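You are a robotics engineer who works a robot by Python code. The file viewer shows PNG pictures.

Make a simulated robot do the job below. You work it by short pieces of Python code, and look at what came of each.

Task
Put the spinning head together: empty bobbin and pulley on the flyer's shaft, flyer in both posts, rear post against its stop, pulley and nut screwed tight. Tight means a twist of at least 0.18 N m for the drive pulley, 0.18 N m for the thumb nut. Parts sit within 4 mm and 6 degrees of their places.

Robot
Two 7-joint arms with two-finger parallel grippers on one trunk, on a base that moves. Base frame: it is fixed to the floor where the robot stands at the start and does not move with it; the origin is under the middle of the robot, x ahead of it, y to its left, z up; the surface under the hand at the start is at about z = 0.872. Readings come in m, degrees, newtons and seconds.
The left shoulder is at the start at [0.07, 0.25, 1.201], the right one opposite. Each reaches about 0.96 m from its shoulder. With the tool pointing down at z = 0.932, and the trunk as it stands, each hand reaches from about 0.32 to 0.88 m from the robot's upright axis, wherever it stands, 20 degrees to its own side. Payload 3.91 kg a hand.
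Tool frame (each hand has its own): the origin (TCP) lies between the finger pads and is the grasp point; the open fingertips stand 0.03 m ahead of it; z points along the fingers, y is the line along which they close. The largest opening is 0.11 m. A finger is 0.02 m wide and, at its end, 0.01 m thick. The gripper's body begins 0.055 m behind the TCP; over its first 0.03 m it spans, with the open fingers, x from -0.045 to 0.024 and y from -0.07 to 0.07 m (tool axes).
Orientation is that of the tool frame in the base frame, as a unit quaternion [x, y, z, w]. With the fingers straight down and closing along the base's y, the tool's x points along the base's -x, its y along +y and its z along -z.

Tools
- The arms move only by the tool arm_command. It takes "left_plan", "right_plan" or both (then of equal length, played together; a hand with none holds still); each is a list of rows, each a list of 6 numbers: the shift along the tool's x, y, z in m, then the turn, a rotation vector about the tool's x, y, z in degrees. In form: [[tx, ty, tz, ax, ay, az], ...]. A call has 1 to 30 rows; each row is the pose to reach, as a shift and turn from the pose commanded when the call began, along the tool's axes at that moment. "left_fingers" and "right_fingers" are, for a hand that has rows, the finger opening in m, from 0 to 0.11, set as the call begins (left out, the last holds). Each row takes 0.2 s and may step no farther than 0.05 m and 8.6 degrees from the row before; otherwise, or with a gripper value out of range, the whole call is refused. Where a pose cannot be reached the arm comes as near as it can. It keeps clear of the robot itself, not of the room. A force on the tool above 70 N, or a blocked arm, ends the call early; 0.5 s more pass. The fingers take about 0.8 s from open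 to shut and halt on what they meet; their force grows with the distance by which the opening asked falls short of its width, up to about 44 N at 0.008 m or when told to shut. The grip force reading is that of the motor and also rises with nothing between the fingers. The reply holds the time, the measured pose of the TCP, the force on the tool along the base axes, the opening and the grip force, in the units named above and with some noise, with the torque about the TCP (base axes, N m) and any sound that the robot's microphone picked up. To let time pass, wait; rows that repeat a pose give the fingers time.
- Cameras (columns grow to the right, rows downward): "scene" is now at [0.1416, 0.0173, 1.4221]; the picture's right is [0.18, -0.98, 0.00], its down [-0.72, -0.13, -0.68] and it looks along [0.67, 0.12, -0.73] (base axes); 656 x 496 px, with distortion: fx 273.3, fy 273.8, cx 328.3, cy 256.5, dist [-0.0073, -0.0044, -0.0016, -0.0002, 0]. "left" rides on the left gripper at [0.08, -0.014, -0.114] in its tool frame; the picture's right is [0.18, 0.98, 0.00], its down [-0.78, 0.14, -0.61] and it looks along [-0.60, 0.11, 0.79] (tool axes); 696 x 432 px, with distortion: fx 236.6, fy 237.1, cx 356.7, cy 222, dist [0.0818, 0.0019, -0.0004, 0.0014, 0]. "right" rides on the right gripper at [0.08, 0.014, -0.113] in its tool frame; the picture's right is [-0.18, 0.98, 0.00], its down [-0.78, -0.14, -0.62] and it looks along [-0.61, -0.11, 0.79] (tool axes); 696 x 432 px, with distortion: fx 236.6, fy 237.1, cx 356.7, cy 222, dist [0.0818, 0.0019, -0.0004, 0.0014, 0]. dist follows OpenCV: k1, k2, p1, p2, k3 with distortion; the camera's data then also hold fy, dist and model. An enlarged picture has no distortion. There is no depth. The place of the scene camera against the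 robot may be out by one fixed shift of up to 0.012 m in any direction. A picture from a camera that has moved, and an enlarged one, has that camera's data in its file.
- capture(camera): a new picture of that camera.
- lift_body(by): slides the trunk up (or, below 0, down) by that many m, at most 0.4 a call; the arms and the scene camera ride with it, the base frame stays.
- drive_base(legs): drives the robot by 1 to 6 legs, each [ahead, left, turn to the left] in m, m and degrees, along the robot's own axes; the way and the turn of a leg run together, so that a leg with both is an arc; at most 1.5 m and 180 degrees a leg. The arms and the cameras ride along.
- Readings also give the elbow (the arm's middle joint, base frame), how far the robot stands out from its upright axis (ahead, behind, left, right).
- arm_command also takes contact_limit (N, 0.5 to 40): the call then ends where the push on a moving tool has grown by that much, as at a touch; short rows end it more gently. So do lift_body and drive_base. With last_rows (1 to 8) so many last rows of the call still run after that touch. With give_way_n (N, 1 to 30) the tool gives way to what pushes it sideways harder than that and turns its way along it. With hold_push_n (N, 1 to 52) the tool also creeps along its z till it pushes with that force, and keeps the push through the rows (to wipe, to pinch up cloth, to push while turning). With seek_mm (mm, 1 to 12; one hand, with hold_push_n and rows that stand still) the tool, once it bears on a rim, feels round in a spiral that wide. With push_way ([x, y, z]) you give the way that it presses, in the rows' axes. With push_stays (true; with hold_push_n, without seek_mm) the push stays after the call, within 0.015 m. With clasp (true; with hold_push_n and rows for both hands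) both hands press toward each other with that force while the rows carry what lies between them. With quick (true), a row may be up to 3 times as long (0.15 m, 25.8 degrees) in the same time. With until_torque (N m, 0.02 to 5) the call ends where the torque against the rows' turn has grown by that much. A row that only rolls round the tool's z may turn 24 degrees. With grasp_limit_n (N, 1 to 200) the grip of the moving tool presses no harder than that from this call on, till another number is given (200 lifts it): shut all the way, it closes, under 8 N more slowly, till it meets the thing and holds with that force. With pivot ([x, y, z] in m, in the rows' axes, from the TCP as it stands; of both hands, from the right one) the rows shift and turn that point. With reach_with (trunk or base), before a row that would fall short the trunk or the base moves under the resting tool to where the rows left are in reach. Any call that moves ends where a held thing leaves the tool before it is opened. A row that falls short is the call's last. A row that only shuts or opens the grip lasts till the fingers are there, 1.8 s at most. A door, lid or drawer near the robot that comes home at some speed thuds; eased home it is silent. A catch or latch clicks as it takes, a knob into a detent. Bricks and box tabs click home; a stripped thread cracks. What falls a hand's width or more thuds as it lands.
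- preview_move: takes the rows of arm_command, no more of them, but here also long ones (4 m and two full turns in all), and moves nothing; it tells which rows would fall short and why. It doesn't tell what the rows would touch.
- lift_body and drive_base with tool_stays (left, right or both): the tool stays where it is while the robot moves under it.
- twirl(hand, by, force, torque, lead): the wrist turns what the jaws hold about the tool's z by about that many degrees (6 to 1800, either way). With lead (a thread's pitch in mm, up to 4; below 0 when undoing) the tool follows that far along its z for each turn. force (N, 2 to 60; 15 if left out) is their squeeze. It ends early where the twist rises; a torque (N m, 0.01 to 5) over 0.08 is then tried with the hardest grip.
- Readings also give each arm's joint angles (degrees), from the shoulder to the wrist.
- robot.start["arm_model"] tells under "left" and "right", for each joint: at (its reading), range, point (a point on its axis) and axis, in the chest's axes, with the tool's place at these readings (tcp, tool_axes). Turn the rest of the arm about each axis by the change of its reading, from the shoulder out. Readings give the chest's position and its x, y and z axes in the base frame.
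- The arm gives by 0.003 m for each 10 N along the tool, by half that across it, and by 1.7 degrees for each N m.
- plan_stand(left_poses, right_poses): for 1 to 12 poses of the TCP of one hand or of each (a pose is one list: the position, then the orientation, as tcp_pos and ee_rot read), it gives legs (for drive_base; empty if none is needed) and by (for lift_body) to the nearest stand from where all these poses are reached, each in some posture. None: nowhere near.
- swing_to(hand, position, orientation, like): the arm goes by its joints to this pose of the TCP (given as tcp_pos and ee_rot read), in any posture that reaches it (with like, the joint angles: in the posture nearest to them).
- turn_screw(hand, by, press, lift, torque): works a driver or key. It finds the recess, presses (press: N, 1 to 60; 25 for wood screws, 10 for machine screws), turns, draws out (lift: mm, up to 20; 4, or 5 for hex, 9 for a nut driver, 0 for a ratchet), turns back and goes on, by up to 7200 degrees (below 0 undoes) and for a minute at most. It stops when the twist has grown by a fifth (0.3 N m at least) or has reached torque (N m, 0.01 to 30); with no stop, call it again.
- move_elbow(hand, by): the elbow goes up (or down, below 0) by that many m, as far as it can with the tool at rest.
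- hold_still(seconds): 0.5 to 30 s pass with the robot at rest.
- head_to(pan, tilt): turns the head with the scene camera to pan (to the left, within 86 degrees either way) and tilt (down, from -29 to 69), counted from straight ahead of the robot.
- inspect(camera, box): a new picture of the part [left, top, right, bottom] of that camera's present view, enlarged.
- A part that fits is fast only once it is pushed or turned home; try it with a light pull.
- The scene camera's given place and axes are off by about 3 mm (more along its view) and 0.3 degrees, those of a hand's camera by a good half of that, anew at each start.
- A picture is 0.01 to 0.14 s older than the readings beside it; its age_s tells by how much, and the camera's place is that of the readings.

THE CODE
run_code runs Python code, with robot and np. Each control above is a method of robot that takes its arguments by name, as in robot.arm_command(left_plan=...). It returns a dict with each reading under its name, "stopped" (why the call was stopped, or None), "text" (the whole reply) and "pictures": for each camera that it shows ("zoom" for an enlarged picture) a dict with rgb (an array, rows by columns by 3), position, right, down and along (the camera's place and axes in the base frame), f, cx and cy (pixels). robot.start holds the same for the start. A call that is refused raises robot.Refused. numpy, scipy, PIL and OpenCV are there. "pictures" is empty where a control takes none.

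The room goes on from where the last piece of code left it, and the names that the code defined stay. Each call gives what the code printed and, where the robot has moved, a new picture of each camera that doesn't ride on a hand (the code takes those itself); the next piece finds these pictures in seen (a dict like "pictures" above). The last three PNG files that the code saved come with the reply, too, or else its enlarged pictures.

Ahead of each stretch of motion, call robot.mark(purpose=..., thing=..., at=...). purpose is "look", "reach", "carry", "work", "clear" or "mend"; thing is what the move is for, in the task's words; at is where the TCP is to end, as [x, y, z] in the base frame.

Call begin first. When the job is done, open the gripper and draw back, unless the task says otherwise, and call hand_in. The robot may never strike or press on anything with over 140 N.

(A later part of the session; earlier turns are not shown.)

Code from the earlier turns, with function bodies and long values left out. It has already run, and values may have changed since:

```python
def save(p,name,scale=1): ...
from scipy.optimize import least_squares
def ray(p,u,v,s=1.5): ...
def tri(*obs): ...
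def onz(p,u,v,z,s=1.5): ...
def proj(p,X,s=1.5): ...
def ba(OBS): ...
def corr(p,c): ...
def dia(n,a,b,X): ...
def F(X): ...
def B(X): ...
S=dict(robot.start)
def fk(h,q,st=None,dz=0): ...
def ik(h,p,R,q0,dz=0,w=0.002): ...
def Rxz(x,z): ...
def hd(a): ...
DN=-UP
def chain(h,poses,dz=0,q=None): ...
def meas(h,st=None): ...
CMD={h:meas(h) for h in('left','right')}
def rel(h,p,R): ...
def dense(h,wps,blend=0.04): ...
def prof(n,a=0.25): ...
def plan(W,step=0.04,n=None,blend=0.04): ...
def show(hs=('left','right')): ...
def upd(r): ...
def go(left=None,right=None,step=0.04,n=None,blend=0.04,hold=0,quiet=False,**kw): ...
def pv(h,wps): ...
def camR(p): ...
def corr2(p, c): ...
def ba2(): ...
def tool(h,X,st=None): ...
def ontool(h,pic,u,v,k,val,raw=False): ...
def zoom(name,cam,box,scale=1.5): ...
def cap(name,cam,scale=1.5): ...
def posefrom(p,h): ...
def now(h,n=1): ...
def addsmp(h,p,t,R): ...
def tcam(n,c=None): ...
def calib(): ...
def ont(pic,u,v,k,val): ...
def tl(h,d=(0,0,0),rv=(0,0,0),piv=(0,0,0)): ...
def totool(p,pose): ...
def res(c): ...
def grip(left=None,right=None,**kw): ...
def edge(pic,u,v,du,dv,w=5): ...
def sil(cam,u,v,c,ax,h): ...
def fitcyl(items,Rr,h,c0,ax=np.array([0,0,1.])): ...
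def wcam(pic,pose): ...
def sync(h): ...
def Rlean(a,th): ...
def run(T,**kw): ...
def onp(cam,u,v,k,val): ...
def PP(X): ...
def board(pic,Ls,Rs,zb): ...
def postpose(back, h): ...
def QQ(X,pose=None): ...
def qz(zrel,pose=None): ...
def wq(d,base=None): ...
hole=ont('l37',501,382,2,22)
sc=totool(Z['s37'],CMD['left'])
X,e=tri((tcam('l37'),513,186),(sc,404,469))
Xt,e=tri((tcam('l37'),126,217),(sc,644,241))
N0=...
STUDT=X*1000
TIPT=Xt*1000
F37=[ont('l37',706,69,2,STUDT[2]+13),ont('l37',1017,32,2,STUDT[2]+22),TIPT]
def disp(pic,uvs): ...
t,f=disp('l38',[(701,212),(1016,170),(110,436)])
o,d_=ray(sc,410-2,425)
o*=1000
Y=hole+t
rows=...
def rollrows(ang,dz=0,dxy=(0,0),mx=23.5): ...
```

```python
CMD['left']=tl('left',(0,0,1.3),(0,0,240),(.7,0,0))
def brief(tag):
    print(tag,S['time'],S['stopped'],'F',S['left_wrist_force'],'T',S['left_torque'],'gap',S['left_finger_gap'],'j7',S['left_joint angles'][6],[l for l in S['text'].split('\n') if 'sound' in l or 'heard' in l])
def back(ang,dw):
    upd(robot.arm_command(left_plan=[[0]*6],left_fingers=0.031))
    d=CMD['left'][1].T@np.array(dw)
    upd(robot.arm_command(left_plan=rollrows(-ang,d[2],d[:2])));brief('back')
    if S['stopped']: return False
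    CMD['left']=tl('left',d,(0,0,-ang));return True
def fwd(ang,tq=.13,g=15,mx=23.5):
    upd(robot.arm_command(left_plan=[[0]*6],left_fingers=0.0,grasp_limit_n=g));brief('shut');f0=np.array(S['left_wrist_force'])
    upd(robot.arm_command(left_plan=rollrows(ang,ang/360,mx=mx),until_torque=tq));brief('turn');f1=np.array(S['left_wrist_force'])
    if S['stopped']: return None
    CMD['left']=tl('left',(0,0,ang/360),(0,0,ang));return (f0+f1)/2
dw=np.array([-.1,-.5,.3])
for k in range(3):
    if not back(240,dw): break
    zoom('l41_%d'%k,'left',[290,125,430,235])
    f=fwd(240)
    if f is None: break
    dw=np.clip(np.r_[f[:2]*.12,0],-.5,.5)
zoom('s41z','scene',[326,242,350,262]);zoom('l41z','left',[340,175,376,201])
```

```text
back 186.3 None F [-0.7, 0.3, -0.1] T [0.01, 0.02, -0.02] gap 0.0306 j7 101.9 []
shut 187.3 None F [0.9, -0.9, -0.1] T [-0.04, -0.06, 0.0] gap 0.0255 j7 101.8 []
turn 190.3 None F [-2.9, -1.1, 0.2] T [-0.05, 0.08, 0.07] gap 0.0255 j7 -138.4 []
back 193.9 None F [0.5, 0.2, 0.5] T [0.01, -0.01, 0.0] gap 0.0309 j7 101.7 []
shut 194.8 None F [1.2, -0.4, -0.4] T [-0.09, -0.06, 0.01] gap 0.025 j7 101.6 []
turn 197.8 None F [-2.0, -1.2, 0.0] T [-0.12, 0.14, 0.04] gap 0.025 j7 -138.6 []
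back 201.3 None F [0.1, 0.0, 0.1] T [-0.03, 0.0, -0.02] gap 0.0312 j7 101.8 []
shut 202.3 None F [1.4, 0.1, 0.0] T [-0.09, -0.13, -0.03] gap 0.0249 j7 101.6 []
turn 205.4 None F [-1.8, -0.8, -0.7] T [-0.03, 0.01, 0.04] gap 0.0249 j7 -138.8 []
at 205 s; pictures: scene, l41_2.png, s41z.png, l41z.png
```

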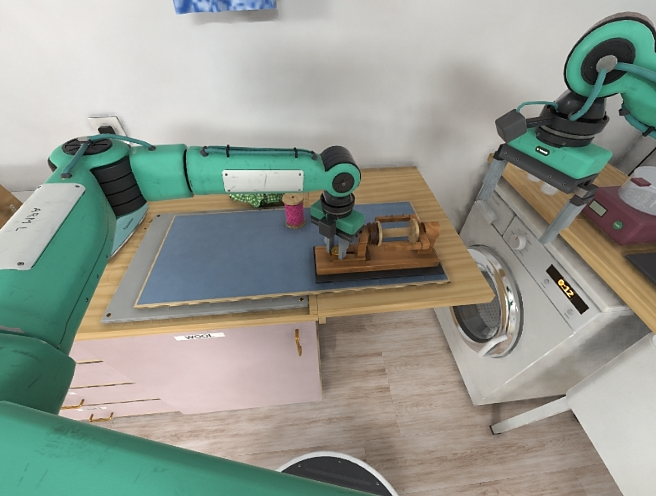

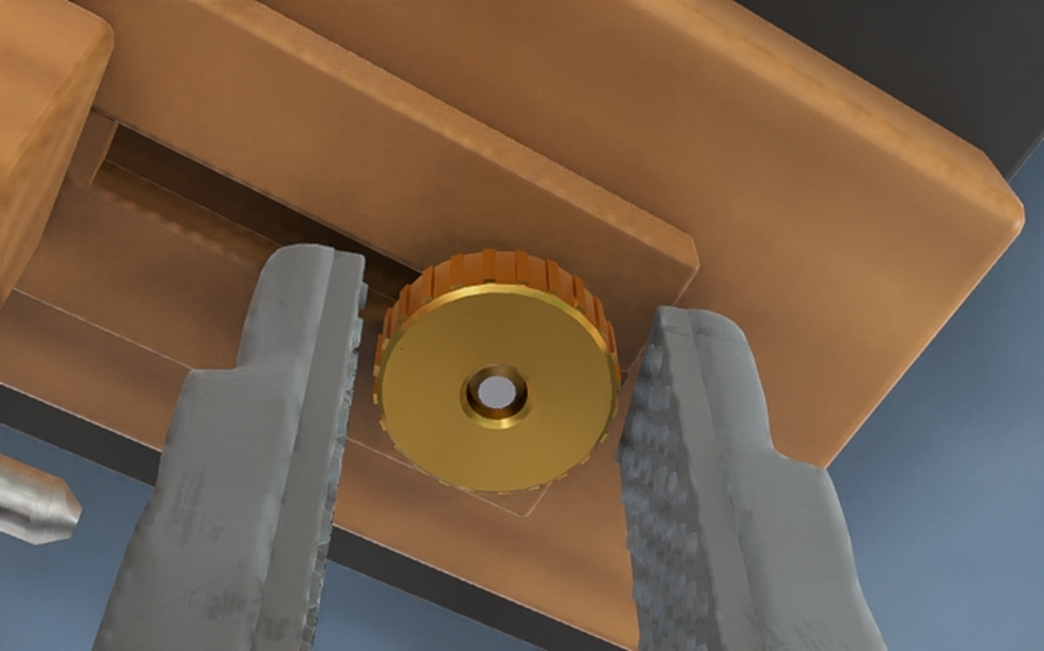

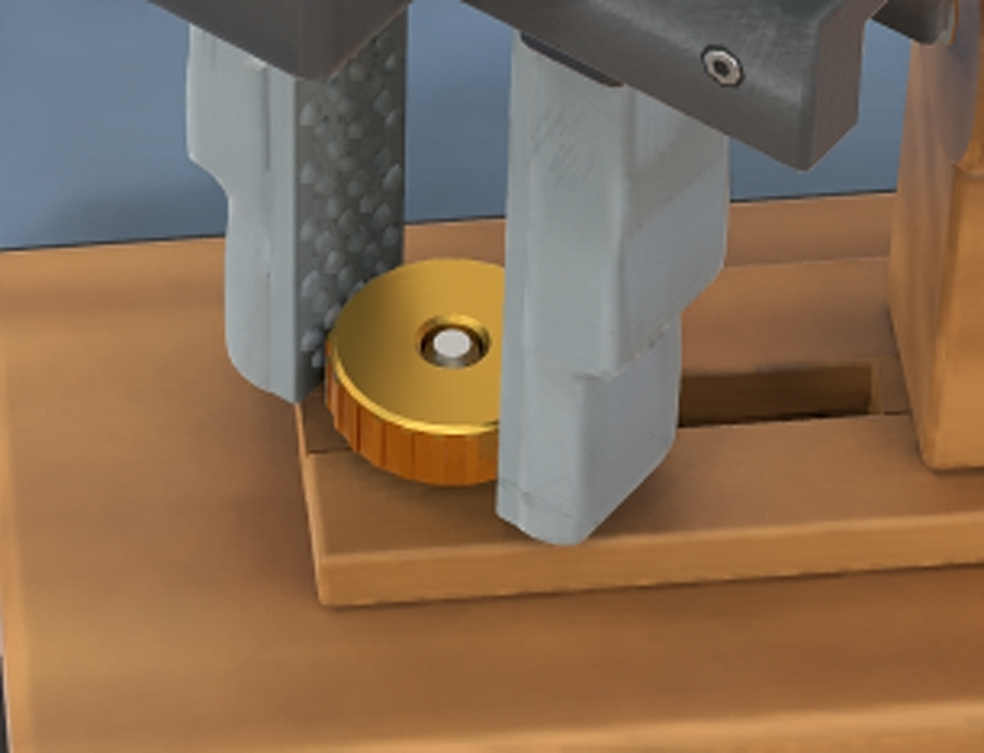

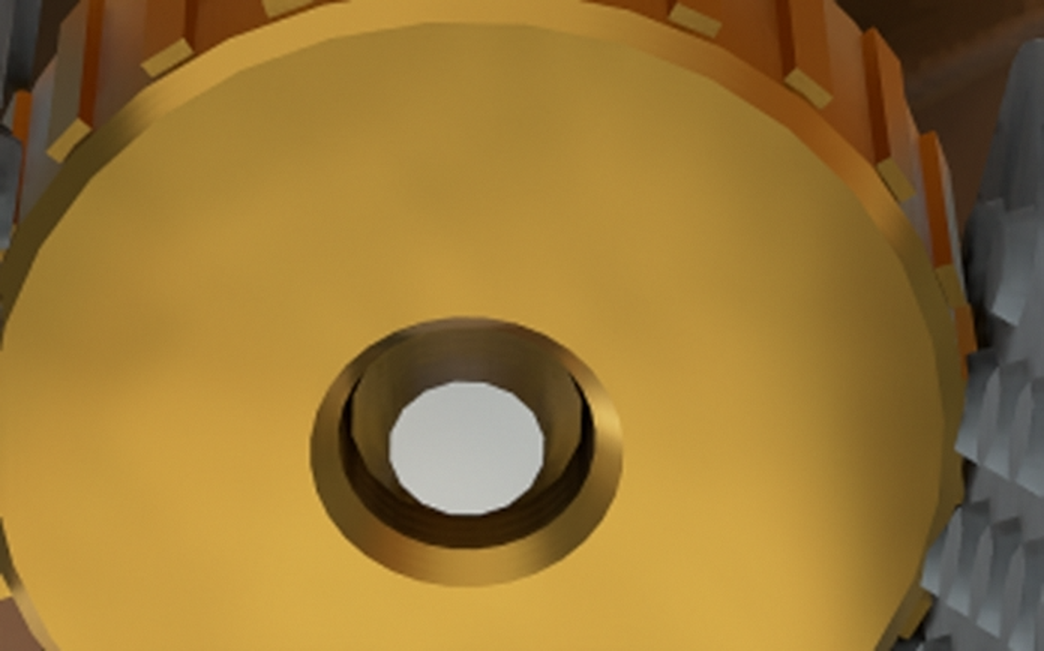

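```python
print(S['chest position'])
dw=dw+[0,0,.8]
for k in range(3):
    if not back(240,dw): break
    zoom('l42_%d'%k,'left',[290,125,430,235])
    f=fwd(240)
    if f is None: break
    dw=np.clip(np.r_[f[:2]*.12,0],-.5,.5)
show(('left',))
zoom('s42z','scene',[326,240,350,260]);zoom('l42z','left',[340,175,376,201])
```

```text
[0.0041, -0.0006, 1.1881]
back 208.9 None F [0.0, -0.2, 0.4] T [-0.01, 0.01, 0.0] gap 0.0311 j7 101.6 []
shut 210.0 None F [-0.5, -0.6, 0.0] T [-0.02, -0.01, 0.02] gap 0.0249 j7 101.6 []
turn 213.0 None F [-3.7, -1.9, 0.7] T [0.09, 0.06, 0.0] gap 0.0249 j7 -138.9 []
back 216.5 None F [-0.7, -0.2, -0.2] T [-0.02, -0.01, 0.0] gap 0.0312 j7 101.7 []
shut 217.4 None F [-0.8, 1.7, 0.0] T [0.02, 0.02, -0.02] gap 0.025 j7 101.9 []
turn 220.4 None F [0.1, -0.2, -0.7] T [-0.05, -0.02, 0.09] gap 0.025 j7 -138.4 []
back 224.0 None F [-0.1, -0.6, 0.2] T [-0.01, -0.01, 0.01] gap 0.0311 j7 101.9 []
shut 225.1 None F [0.9, -1.6, 0.0] T [-0.02, -0.03, -0.06] gap 0.0251 j7 101.5 []
turn 226.2 stopped in row 3 (left hand): the torque grew by the amount asked; the commanded pose is now the measured one F [-0.4, -1.7, -0.4] T [0.05, 0.09, -0.07] gap 0.0251 j7 85.4 []
t 226.2 stopped: stopped in row 3 (left hand): the torque grew by the amount asked; the commanded pose is now the measured one chest [0.0047, -0.001, 1.1836]
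left [0.5966 0.0784 0.951 ] err mm [-0.5 -0.5 -0.7] deg [ -0.21   0.3  -16.51] F [-0.4, -1.7, -0.4] T [0.05, 0.09, -0.07] gap 0.0251 13.4 q [89.0, 27.0, -94.6, 94.7, 88.8, -84.9, 85.4]
["left joints allow a turn about the tool's z of: [250.0, -80.0]", 'stopped in row 3 (left hand): the torque grew by the amount asked; the commanded pose is now the measured one']
at 226 s; pictures: scene, l42_2.png, s42z.png, l42z.png
```

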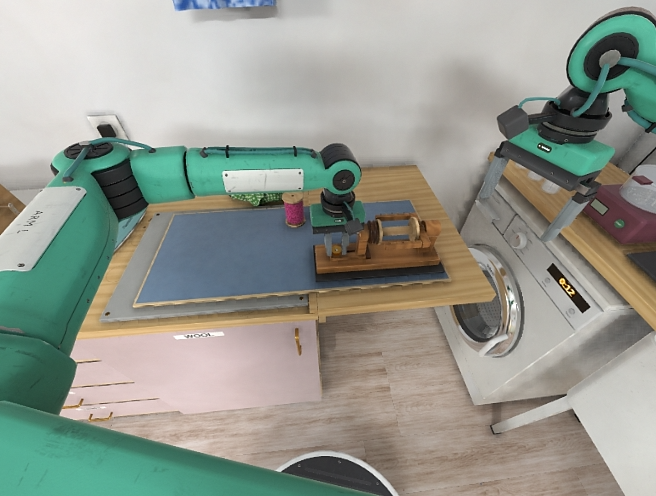

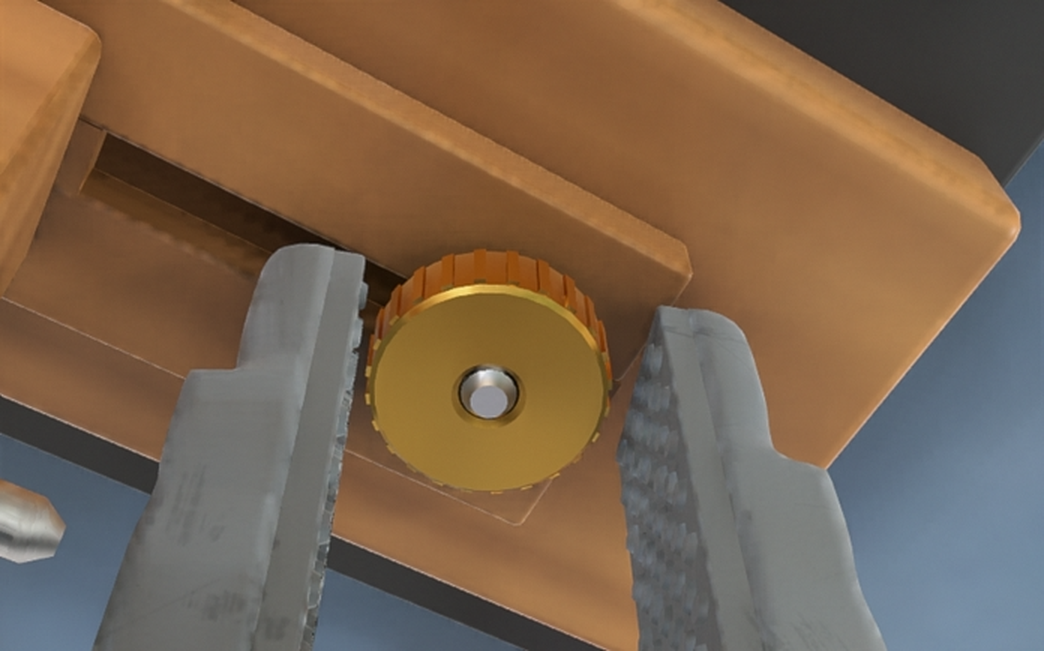

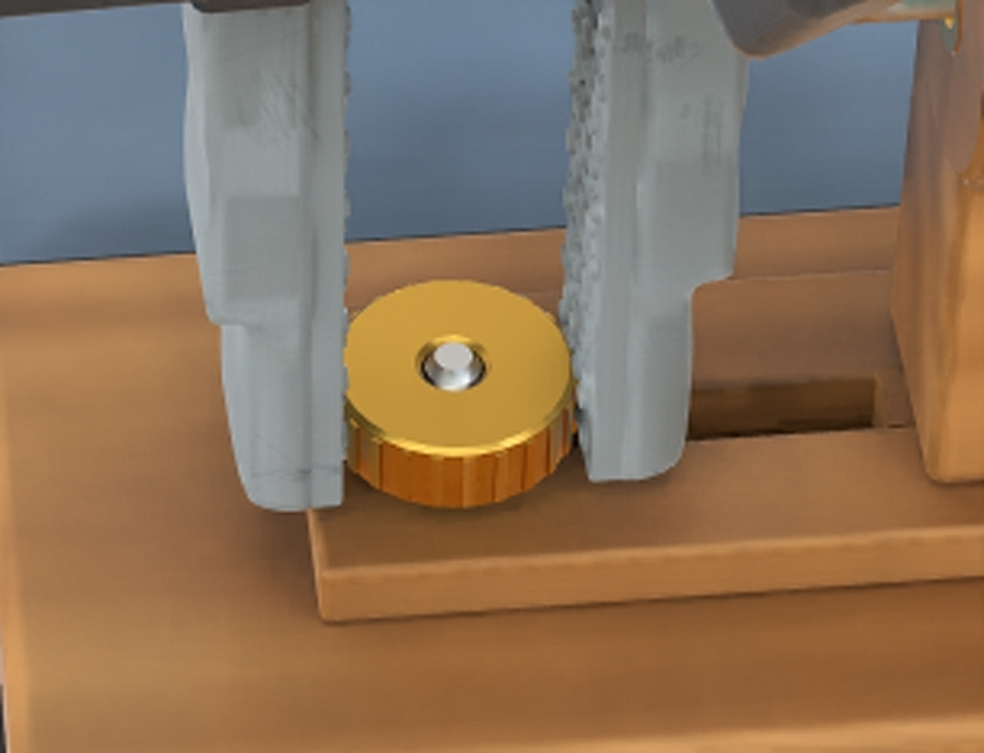

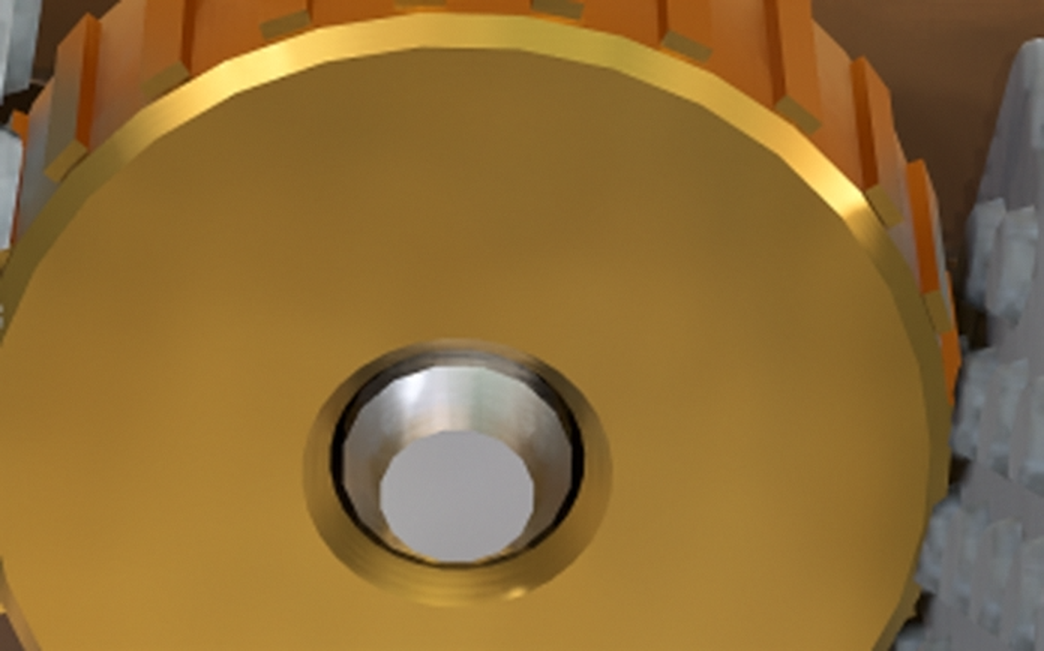

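```python
upd(robot.arm_command(left_plan=[[0]*6],left_fingers=0.0,grasp_limit_n=35));brief('shut')
rows=[[0,0,0,0,0,.3*i] for i in range(1,21)]+[[0,0,0,0,0,6]]*3
upd(robot.arm_command(left_plan=rows,until_torque=.32));brief('turn')
zoom('l43z','left',[340,175,376,201]);zoom('s43z','scene',[326,240,350,260])
```

```text
shut 226.6 None F [-3.5, -1.0, -0.5] T [-0.09, 0.01, -0.04] gap 0.0249 j7 85.3 []
turn 233.7 None F [-2.8, -1.5, -0.1] T [0.16, 0.09, 0.11] gap 0.0248 j7 79.4 []
at 234 s; pictures: scene, l43z.png, s43z.png
```

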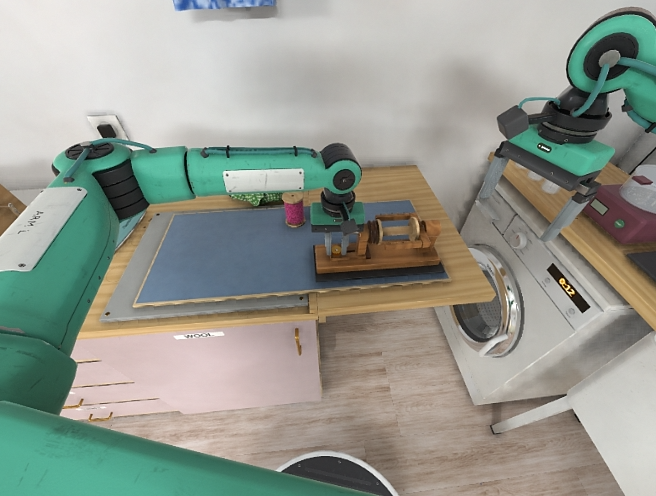

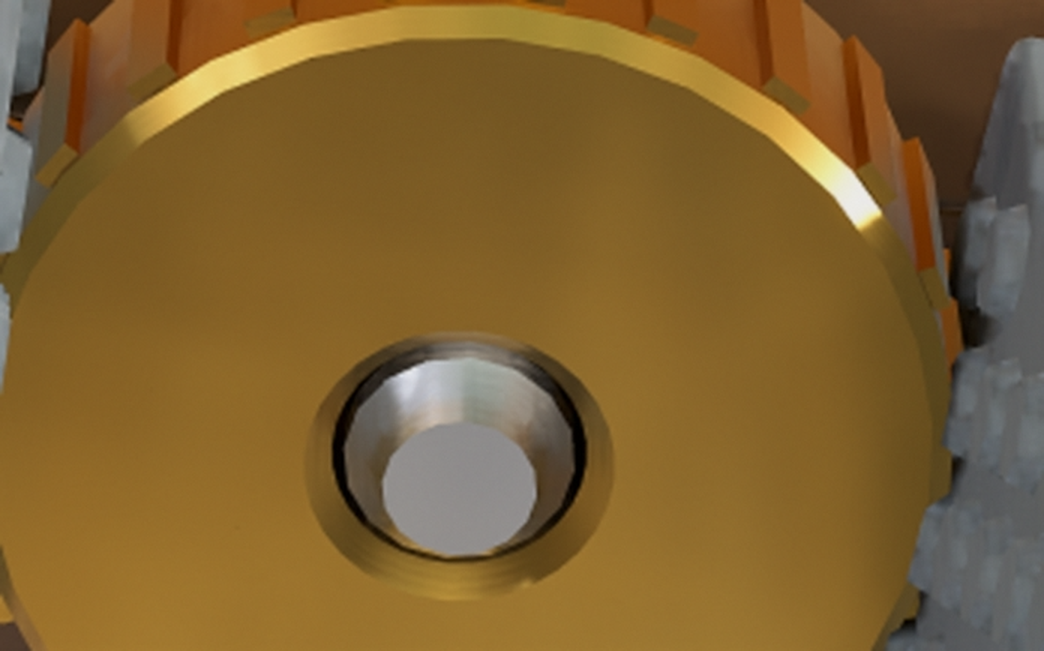

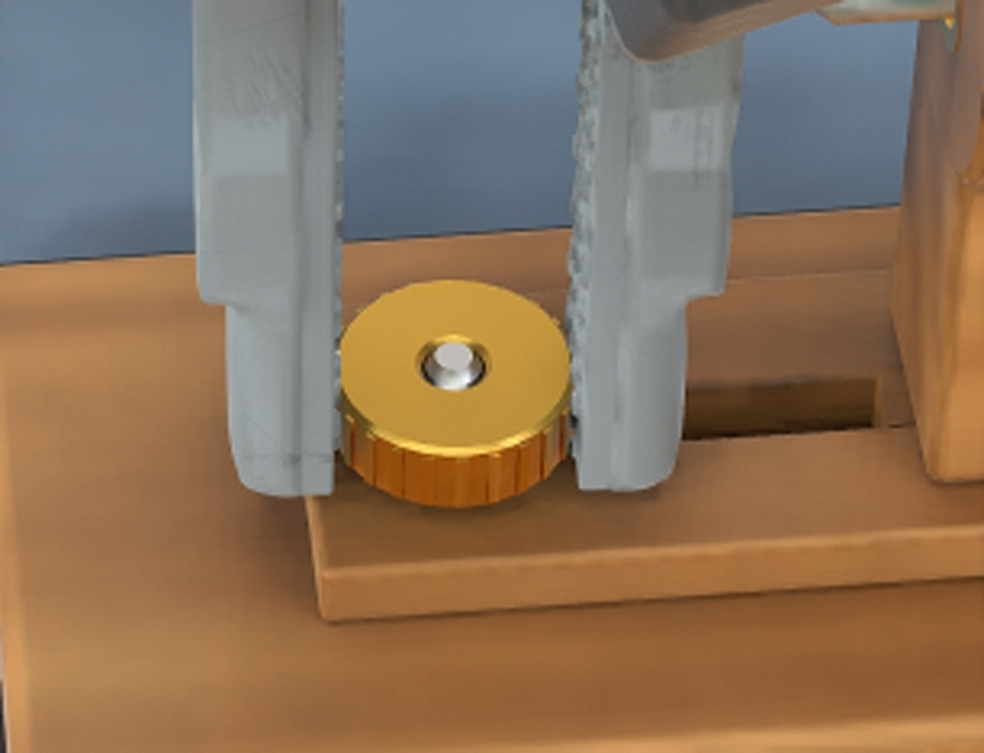

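```python
rows=[[0,0,0,0,0,1.0*i] for i in range(1,26)]+[[0,0,0,0,0,25]]*2
upd(robot.arm_command(left_plan=rows,until_torque=.2));brief('turn');print(S['text'])
zoom('l44z','left',[340,175,376,201]);zoom('s44z','scene',[326,240,350,260])
```

```text
turn 236.1 stopped in row 6 (left hand): the torque grew by the amount asked; the commanded pose is now the measured one F [0.9, -0.6, 0.9] T [0.0, 0.03, -0.1] gap 0.0249 j7 75.3 []
time: 236.1
left_tcp_pos: [0.5971, 0.0786, 0.9511]
left_ee_rot: [-0.067, 0.998, 0.001, -0.005]
left_wrist_force: [0.9, -0.6, 0.9]
left_torque: [0.0, 0.03, -0.1]
left_finger_gap: 0.0249
left_gripper_force: 33.7
left_joint angles: [90.4, 26.8, -95.7, 94.6, 90.2, -84.5, 75.3]
left_elbow: [0.4354, 0.4139, 1.1783]
right_tcp_pos: [0.5423, -0.219, 1.1482]
right_ee_rot: [0.463, 0.886, -0.002, -0.005]
right_wrist_force: [-0.5, -0.4, 0.6]
right_torque: [0.0, 0.01, 0.0]
right_finger_gap: 0.1098
right_gripper_force: 0.0
right_joint angles: [104.3, 46.2, -83.8, 105.7, -75.5, 103.2, -63.1]
right_elbow: [0.3517, -0.5255, 1.2523]
left joints allow a turn about the tool's z of: [240.0, -90.0]
trunk travel left (down, up): [-0.614, 0.326]
robot x, y, heading: [-0.0005, 0.0026, 0.0]
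stands out: [0.65, 0.29, 0.484, 0.6]
chest position: [0.0039, -0.0001, 1.1791]
chest axes: [[1.0, 0.0, -0.0044], [0.0, 1.0, 0.0006], [0.0044, -0.0006, 1.0]]
head pan, tilt: [10.5, 47.1]
stopped in row 6 (left hand): the torque grew by the amount asked; the commanded pose is now the measured one
at 236 s; pictures: scene, l44z.png, s44z.png
```

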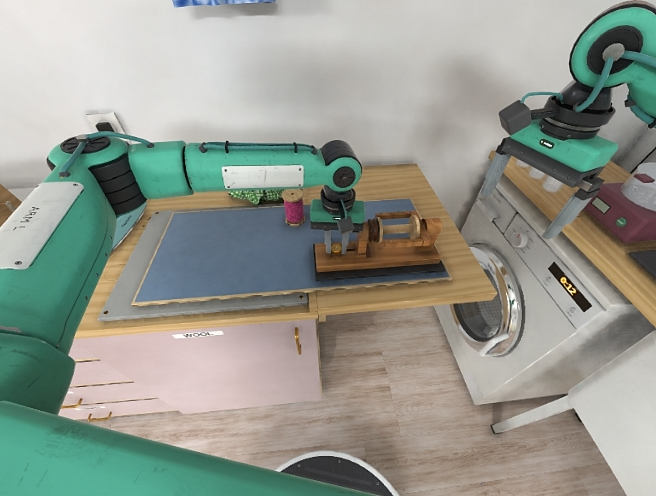

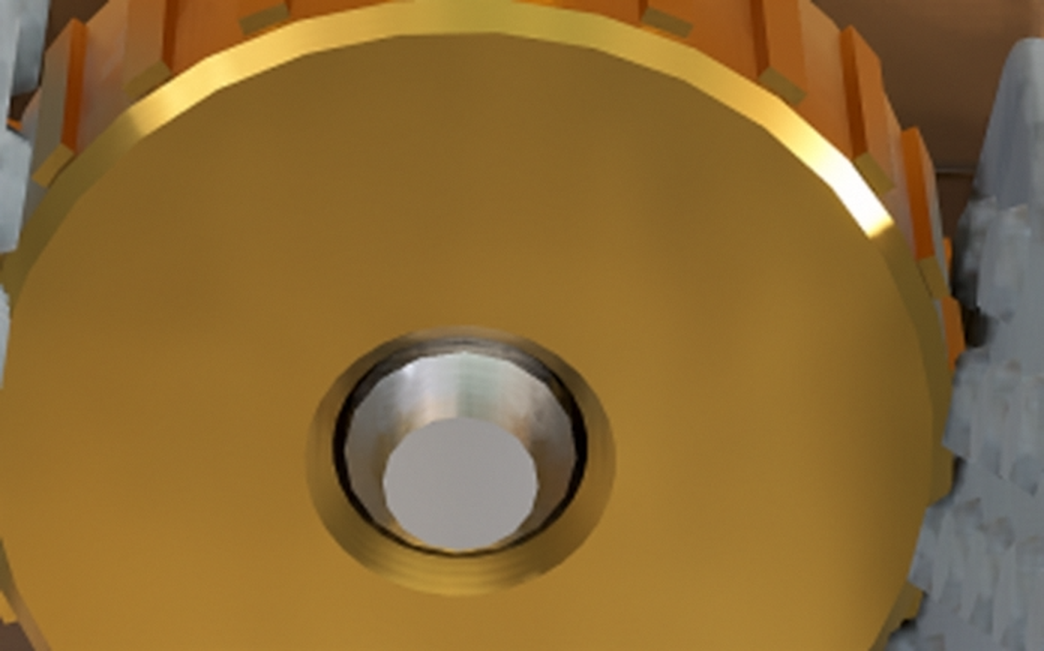

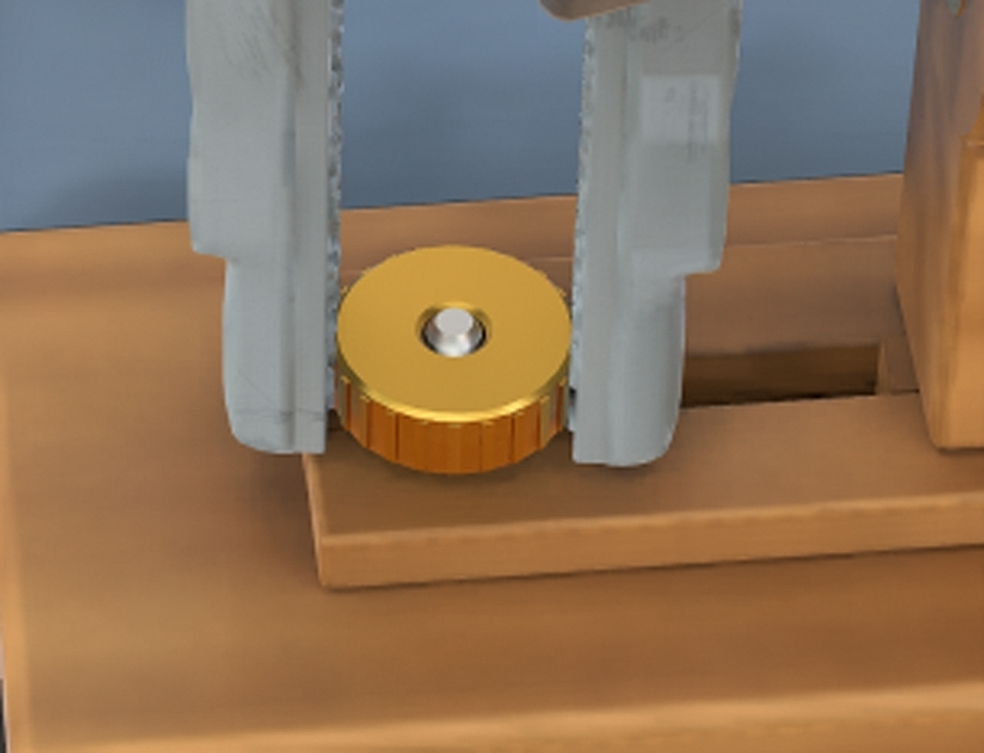

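```python
rows=[[0,0,0,0,0,a] for a in(.5,1.0,1.3,1.3,1.3)]
upd(robot.arm_command(left_plan=rows));brief('turn')
zoom('l45z','left',[340,175,376,201]);zoom('s45','scene',[312,219,372,269])
```

```text
turn 237.2 None F [-0.6, 0.3, 0.2] T [-0.22, 0.02, 0.24] gap 0.0249 j7 74.7 []
at 237 s; pictures: scene, l45z.png, s45.png
```

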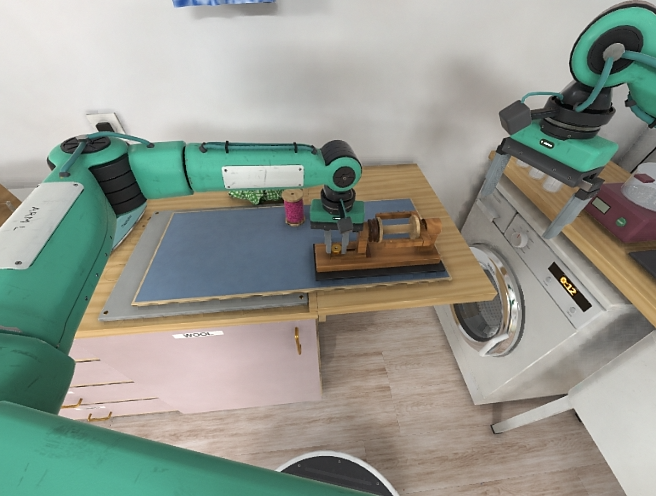

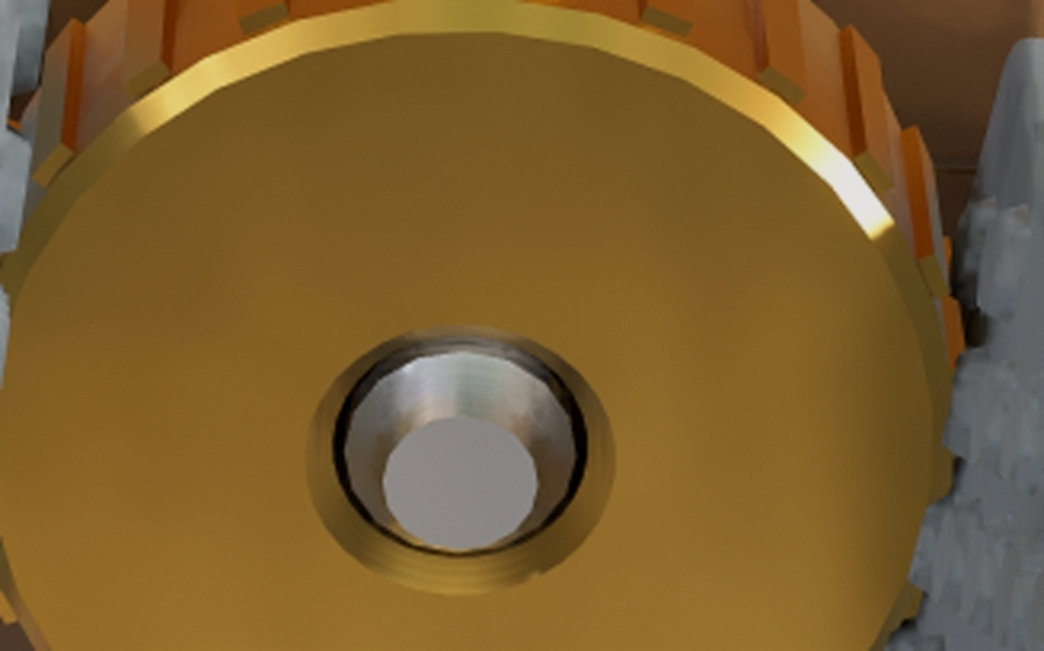

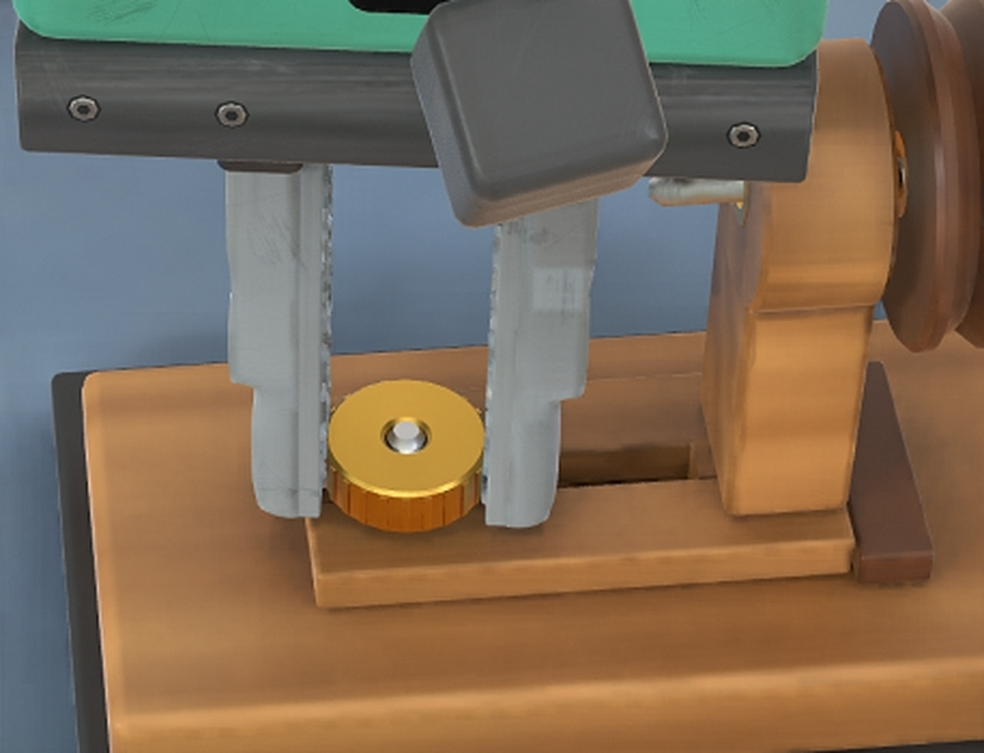

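```python
rows=[[0,0,0,0,0,a] for a in(.5,1.0,1.5,2,2,2)]
upd(robot.arm_command(left_plan=rows));brief('turn');print([l for l in S['text'].split('\n') if not l.startswith(('left','right','chest'))])
zoom('l46z','left',[340,175,376,201])
```

```text
turn 238.5 None F [0.2, -1.0, -0.4] T [0.05, -0.02, 0.25] gap 0.0249 j7 72.7 []
['time: 238.5', 'trunk travel left (down, up): [-0.614, 0.326]', 'robot x, y, heading: [-0.0005, 0.0026, 0.0]', 'stands out: [0.651, 0.29, 0.484, 0.6]', 'head pan, tilt: [10.5, 47.1]']
at 239 s; pictures: scene, l46z.png
```

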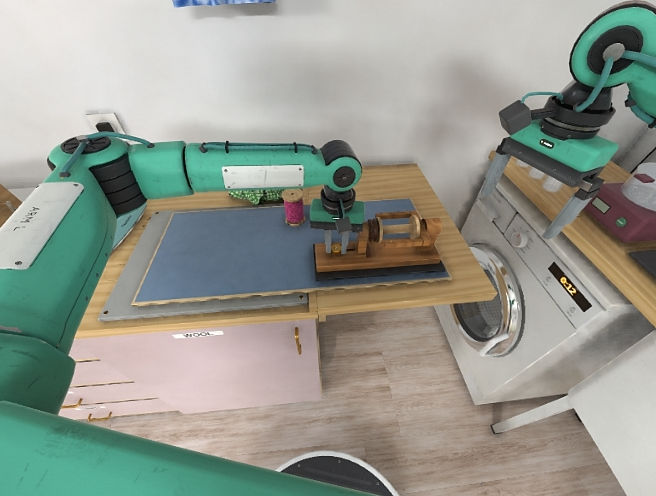

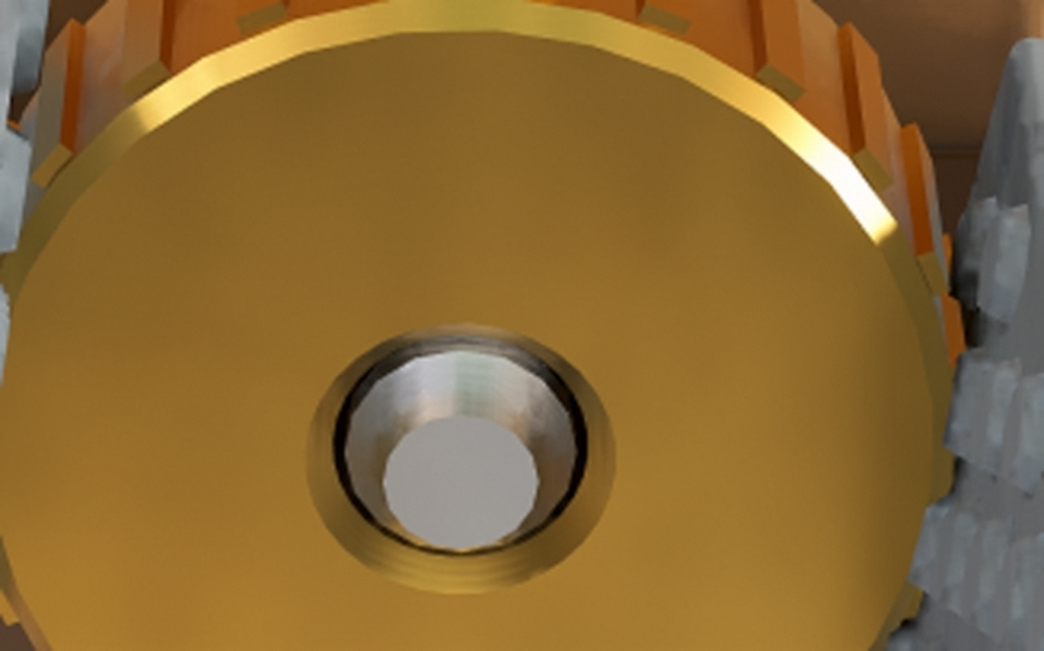

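```python
for i in range(5):
    upd(robot.hold_still(seconds=0.5));brief('hold')
```

```text
hold 239.0 None F [0.8, -2.2, -0.9] T [-0.09, 0.06, 0.14] gap 0.0249 j7 72.5 []
hold 239.5 None F [0.1, -0.3, 0.0] T [-0.2, 0.02, 0.12] gap 0.0249 j7 72.5 []
hold 240.0 None F [-0.3, -0.4, -0.4] T [-0.19, -0.06, 0.17] gap 0.0249 j7 72.4 []
hold 240.6 None F [-0.3, 0.0, 0.6] T [-0.18, -0.07, 0.13] gap 0.0249 j7 72.4 []
hold 241.1 None F [0.2, 0.1, 0.5] T [-0.04, -0.1, 0.12] gap 0.0249 j7 72.4 []
at 241 s; pictures: scene
```

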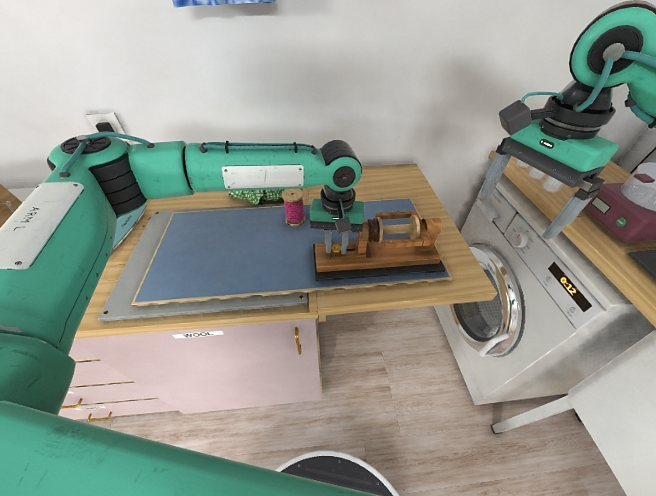

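```python
zoom('l47a','left',[340,175,376,201])
rows=[[0,0,0,0,0,a] for a in(.8,1.6,2.4,3.2,4)]
upd(robot.arm_command(left_plan=rows));brief('turn')
for i in range(2):
    upd(robot.hold_still(seconds=0.5));brief('hold')
zoom('l47z','left',[340,175,376,201]);zoom('s47','scene',[305,195,450,300])
```

```text
turn 242.2 None F [0.3, -0.5, 0.8] T [-0.03, 0.01, 0.42] gap 0.0249 j7 69.2 []
hold 242.7 None F [0.4, -0.1, 0.3] T [0.18, 0.03, 0.22] gap 0.0249 j7 68.9 []
hold 243.2 None F [0.8, -1.3, 0.5] T [0.06, 0.05, 0.13] gap 0.0249 j7 68.7 []
at 243 s; pictures: scene, l47a.png, l47z.png, s47.png
```

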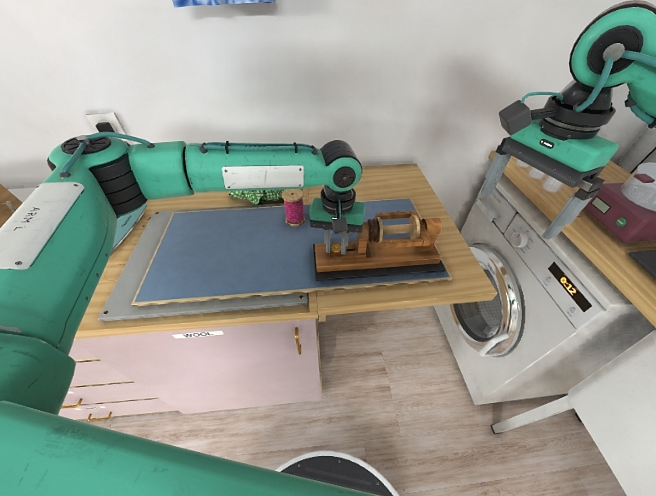

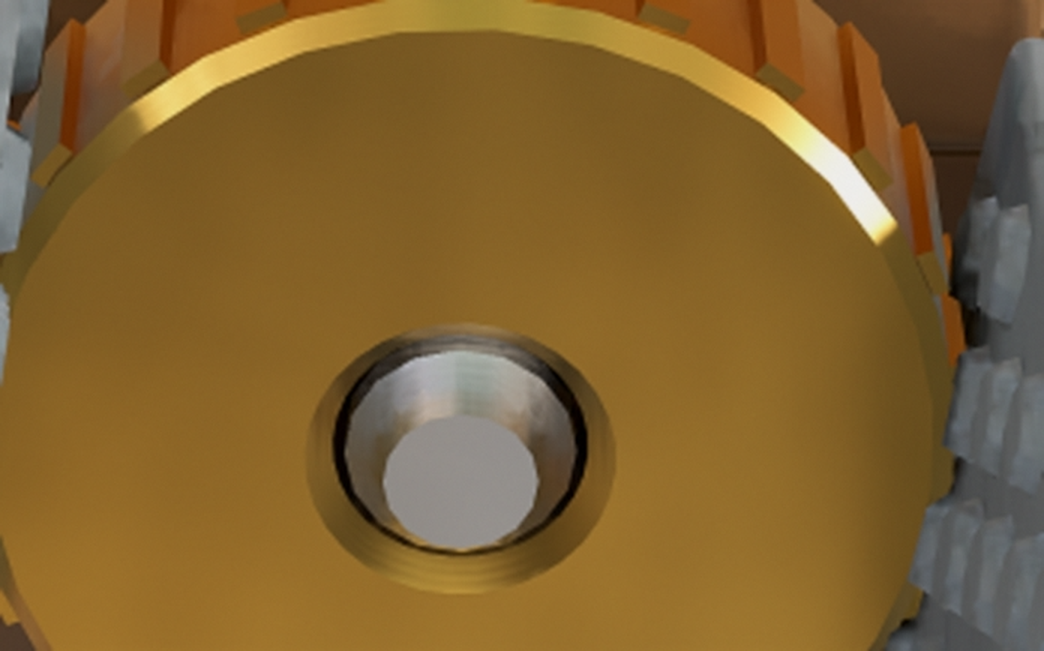

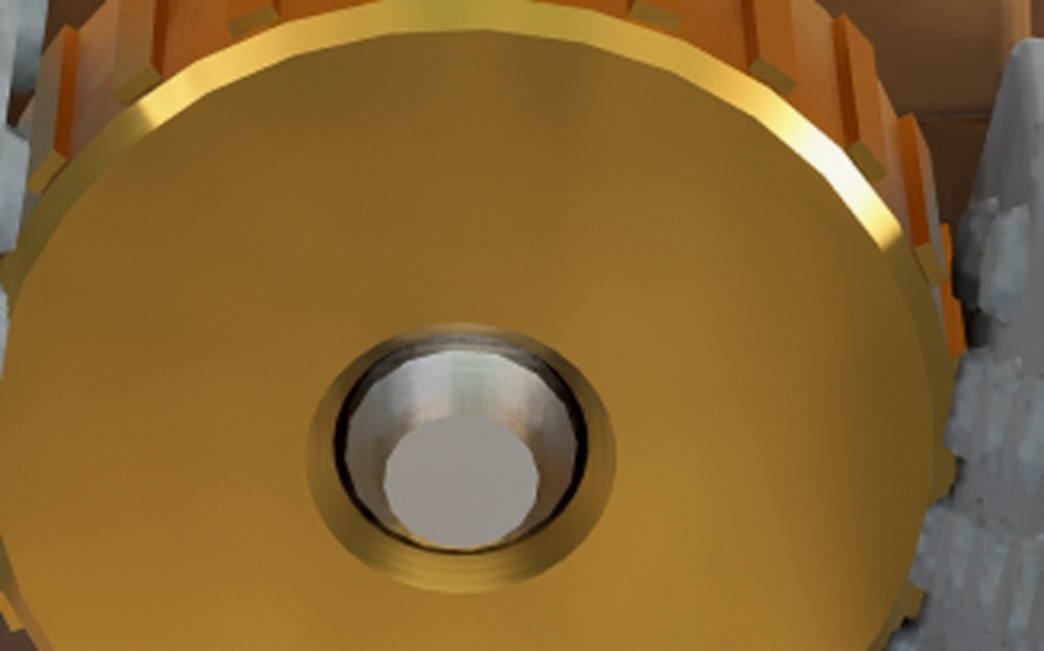

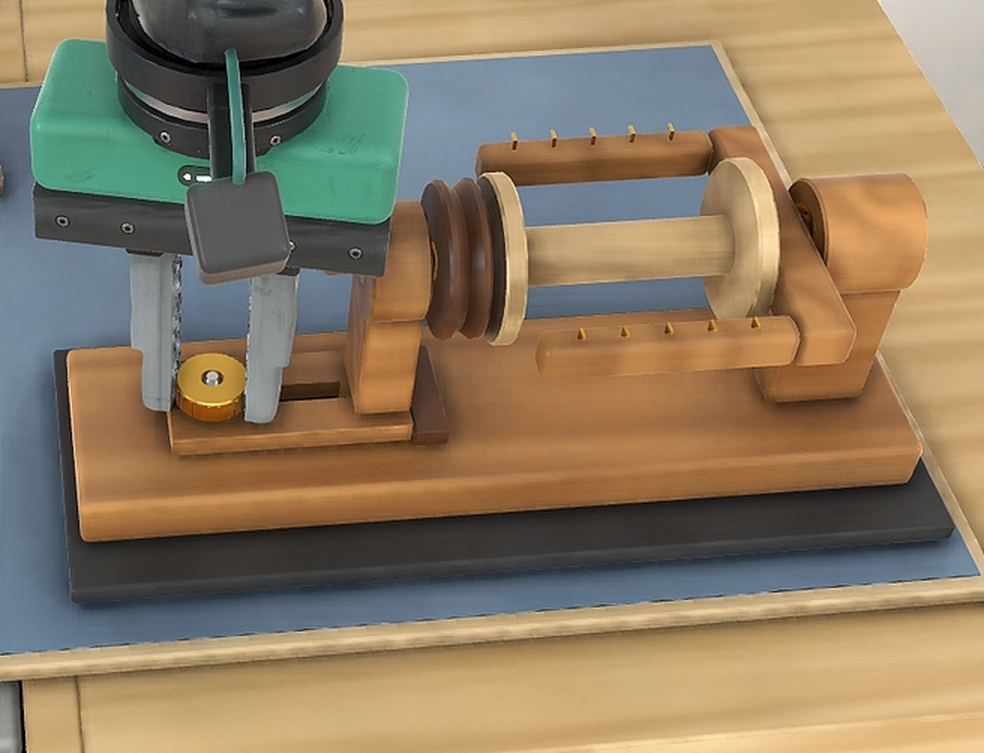

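```python
sync('left')
robot.mark(purpose='clear',thing='thumb nut',at=[.53,.24,1.13])
upd(robot.arm_command(left_plan=[[0]*6],left_fingers=0.033,grasp_limit_n=200))
pl0,Rl0=CMD['left']
go(left=[(pl0+[0,0,.09],Rl0),(np.array([.53,.24,1.13]),Rxz(hd(180),DN))],step=.03,blend=.04)
zoom('s48','scene',[305,195,450,300]);zoom('s48y','scene',[326,222,382,268]);zoom('s48f','scene',[400,210,448,250])
```

```text
t 247.1 stopped: None chest [0.005, 0.0003, 1.1789]
left [0.5319 0.2425 1.1298] err mm [ 1.9  2.5 -0.2] deg [-0.11  0.23 -0.46] F [0.1, 0.4, -0.7] T [0.0, -0.05, 0.02] gap 0.0326 0.1 q [104.7, 50.6, -86.5, 109.0, 103.8, -100.7, 59.4]
["left joints allow a turn about the tool's z of: [230.0, -110.0]"]
at 247 s; pictures: scene, s48.png, s48y.png, s48f.png
```

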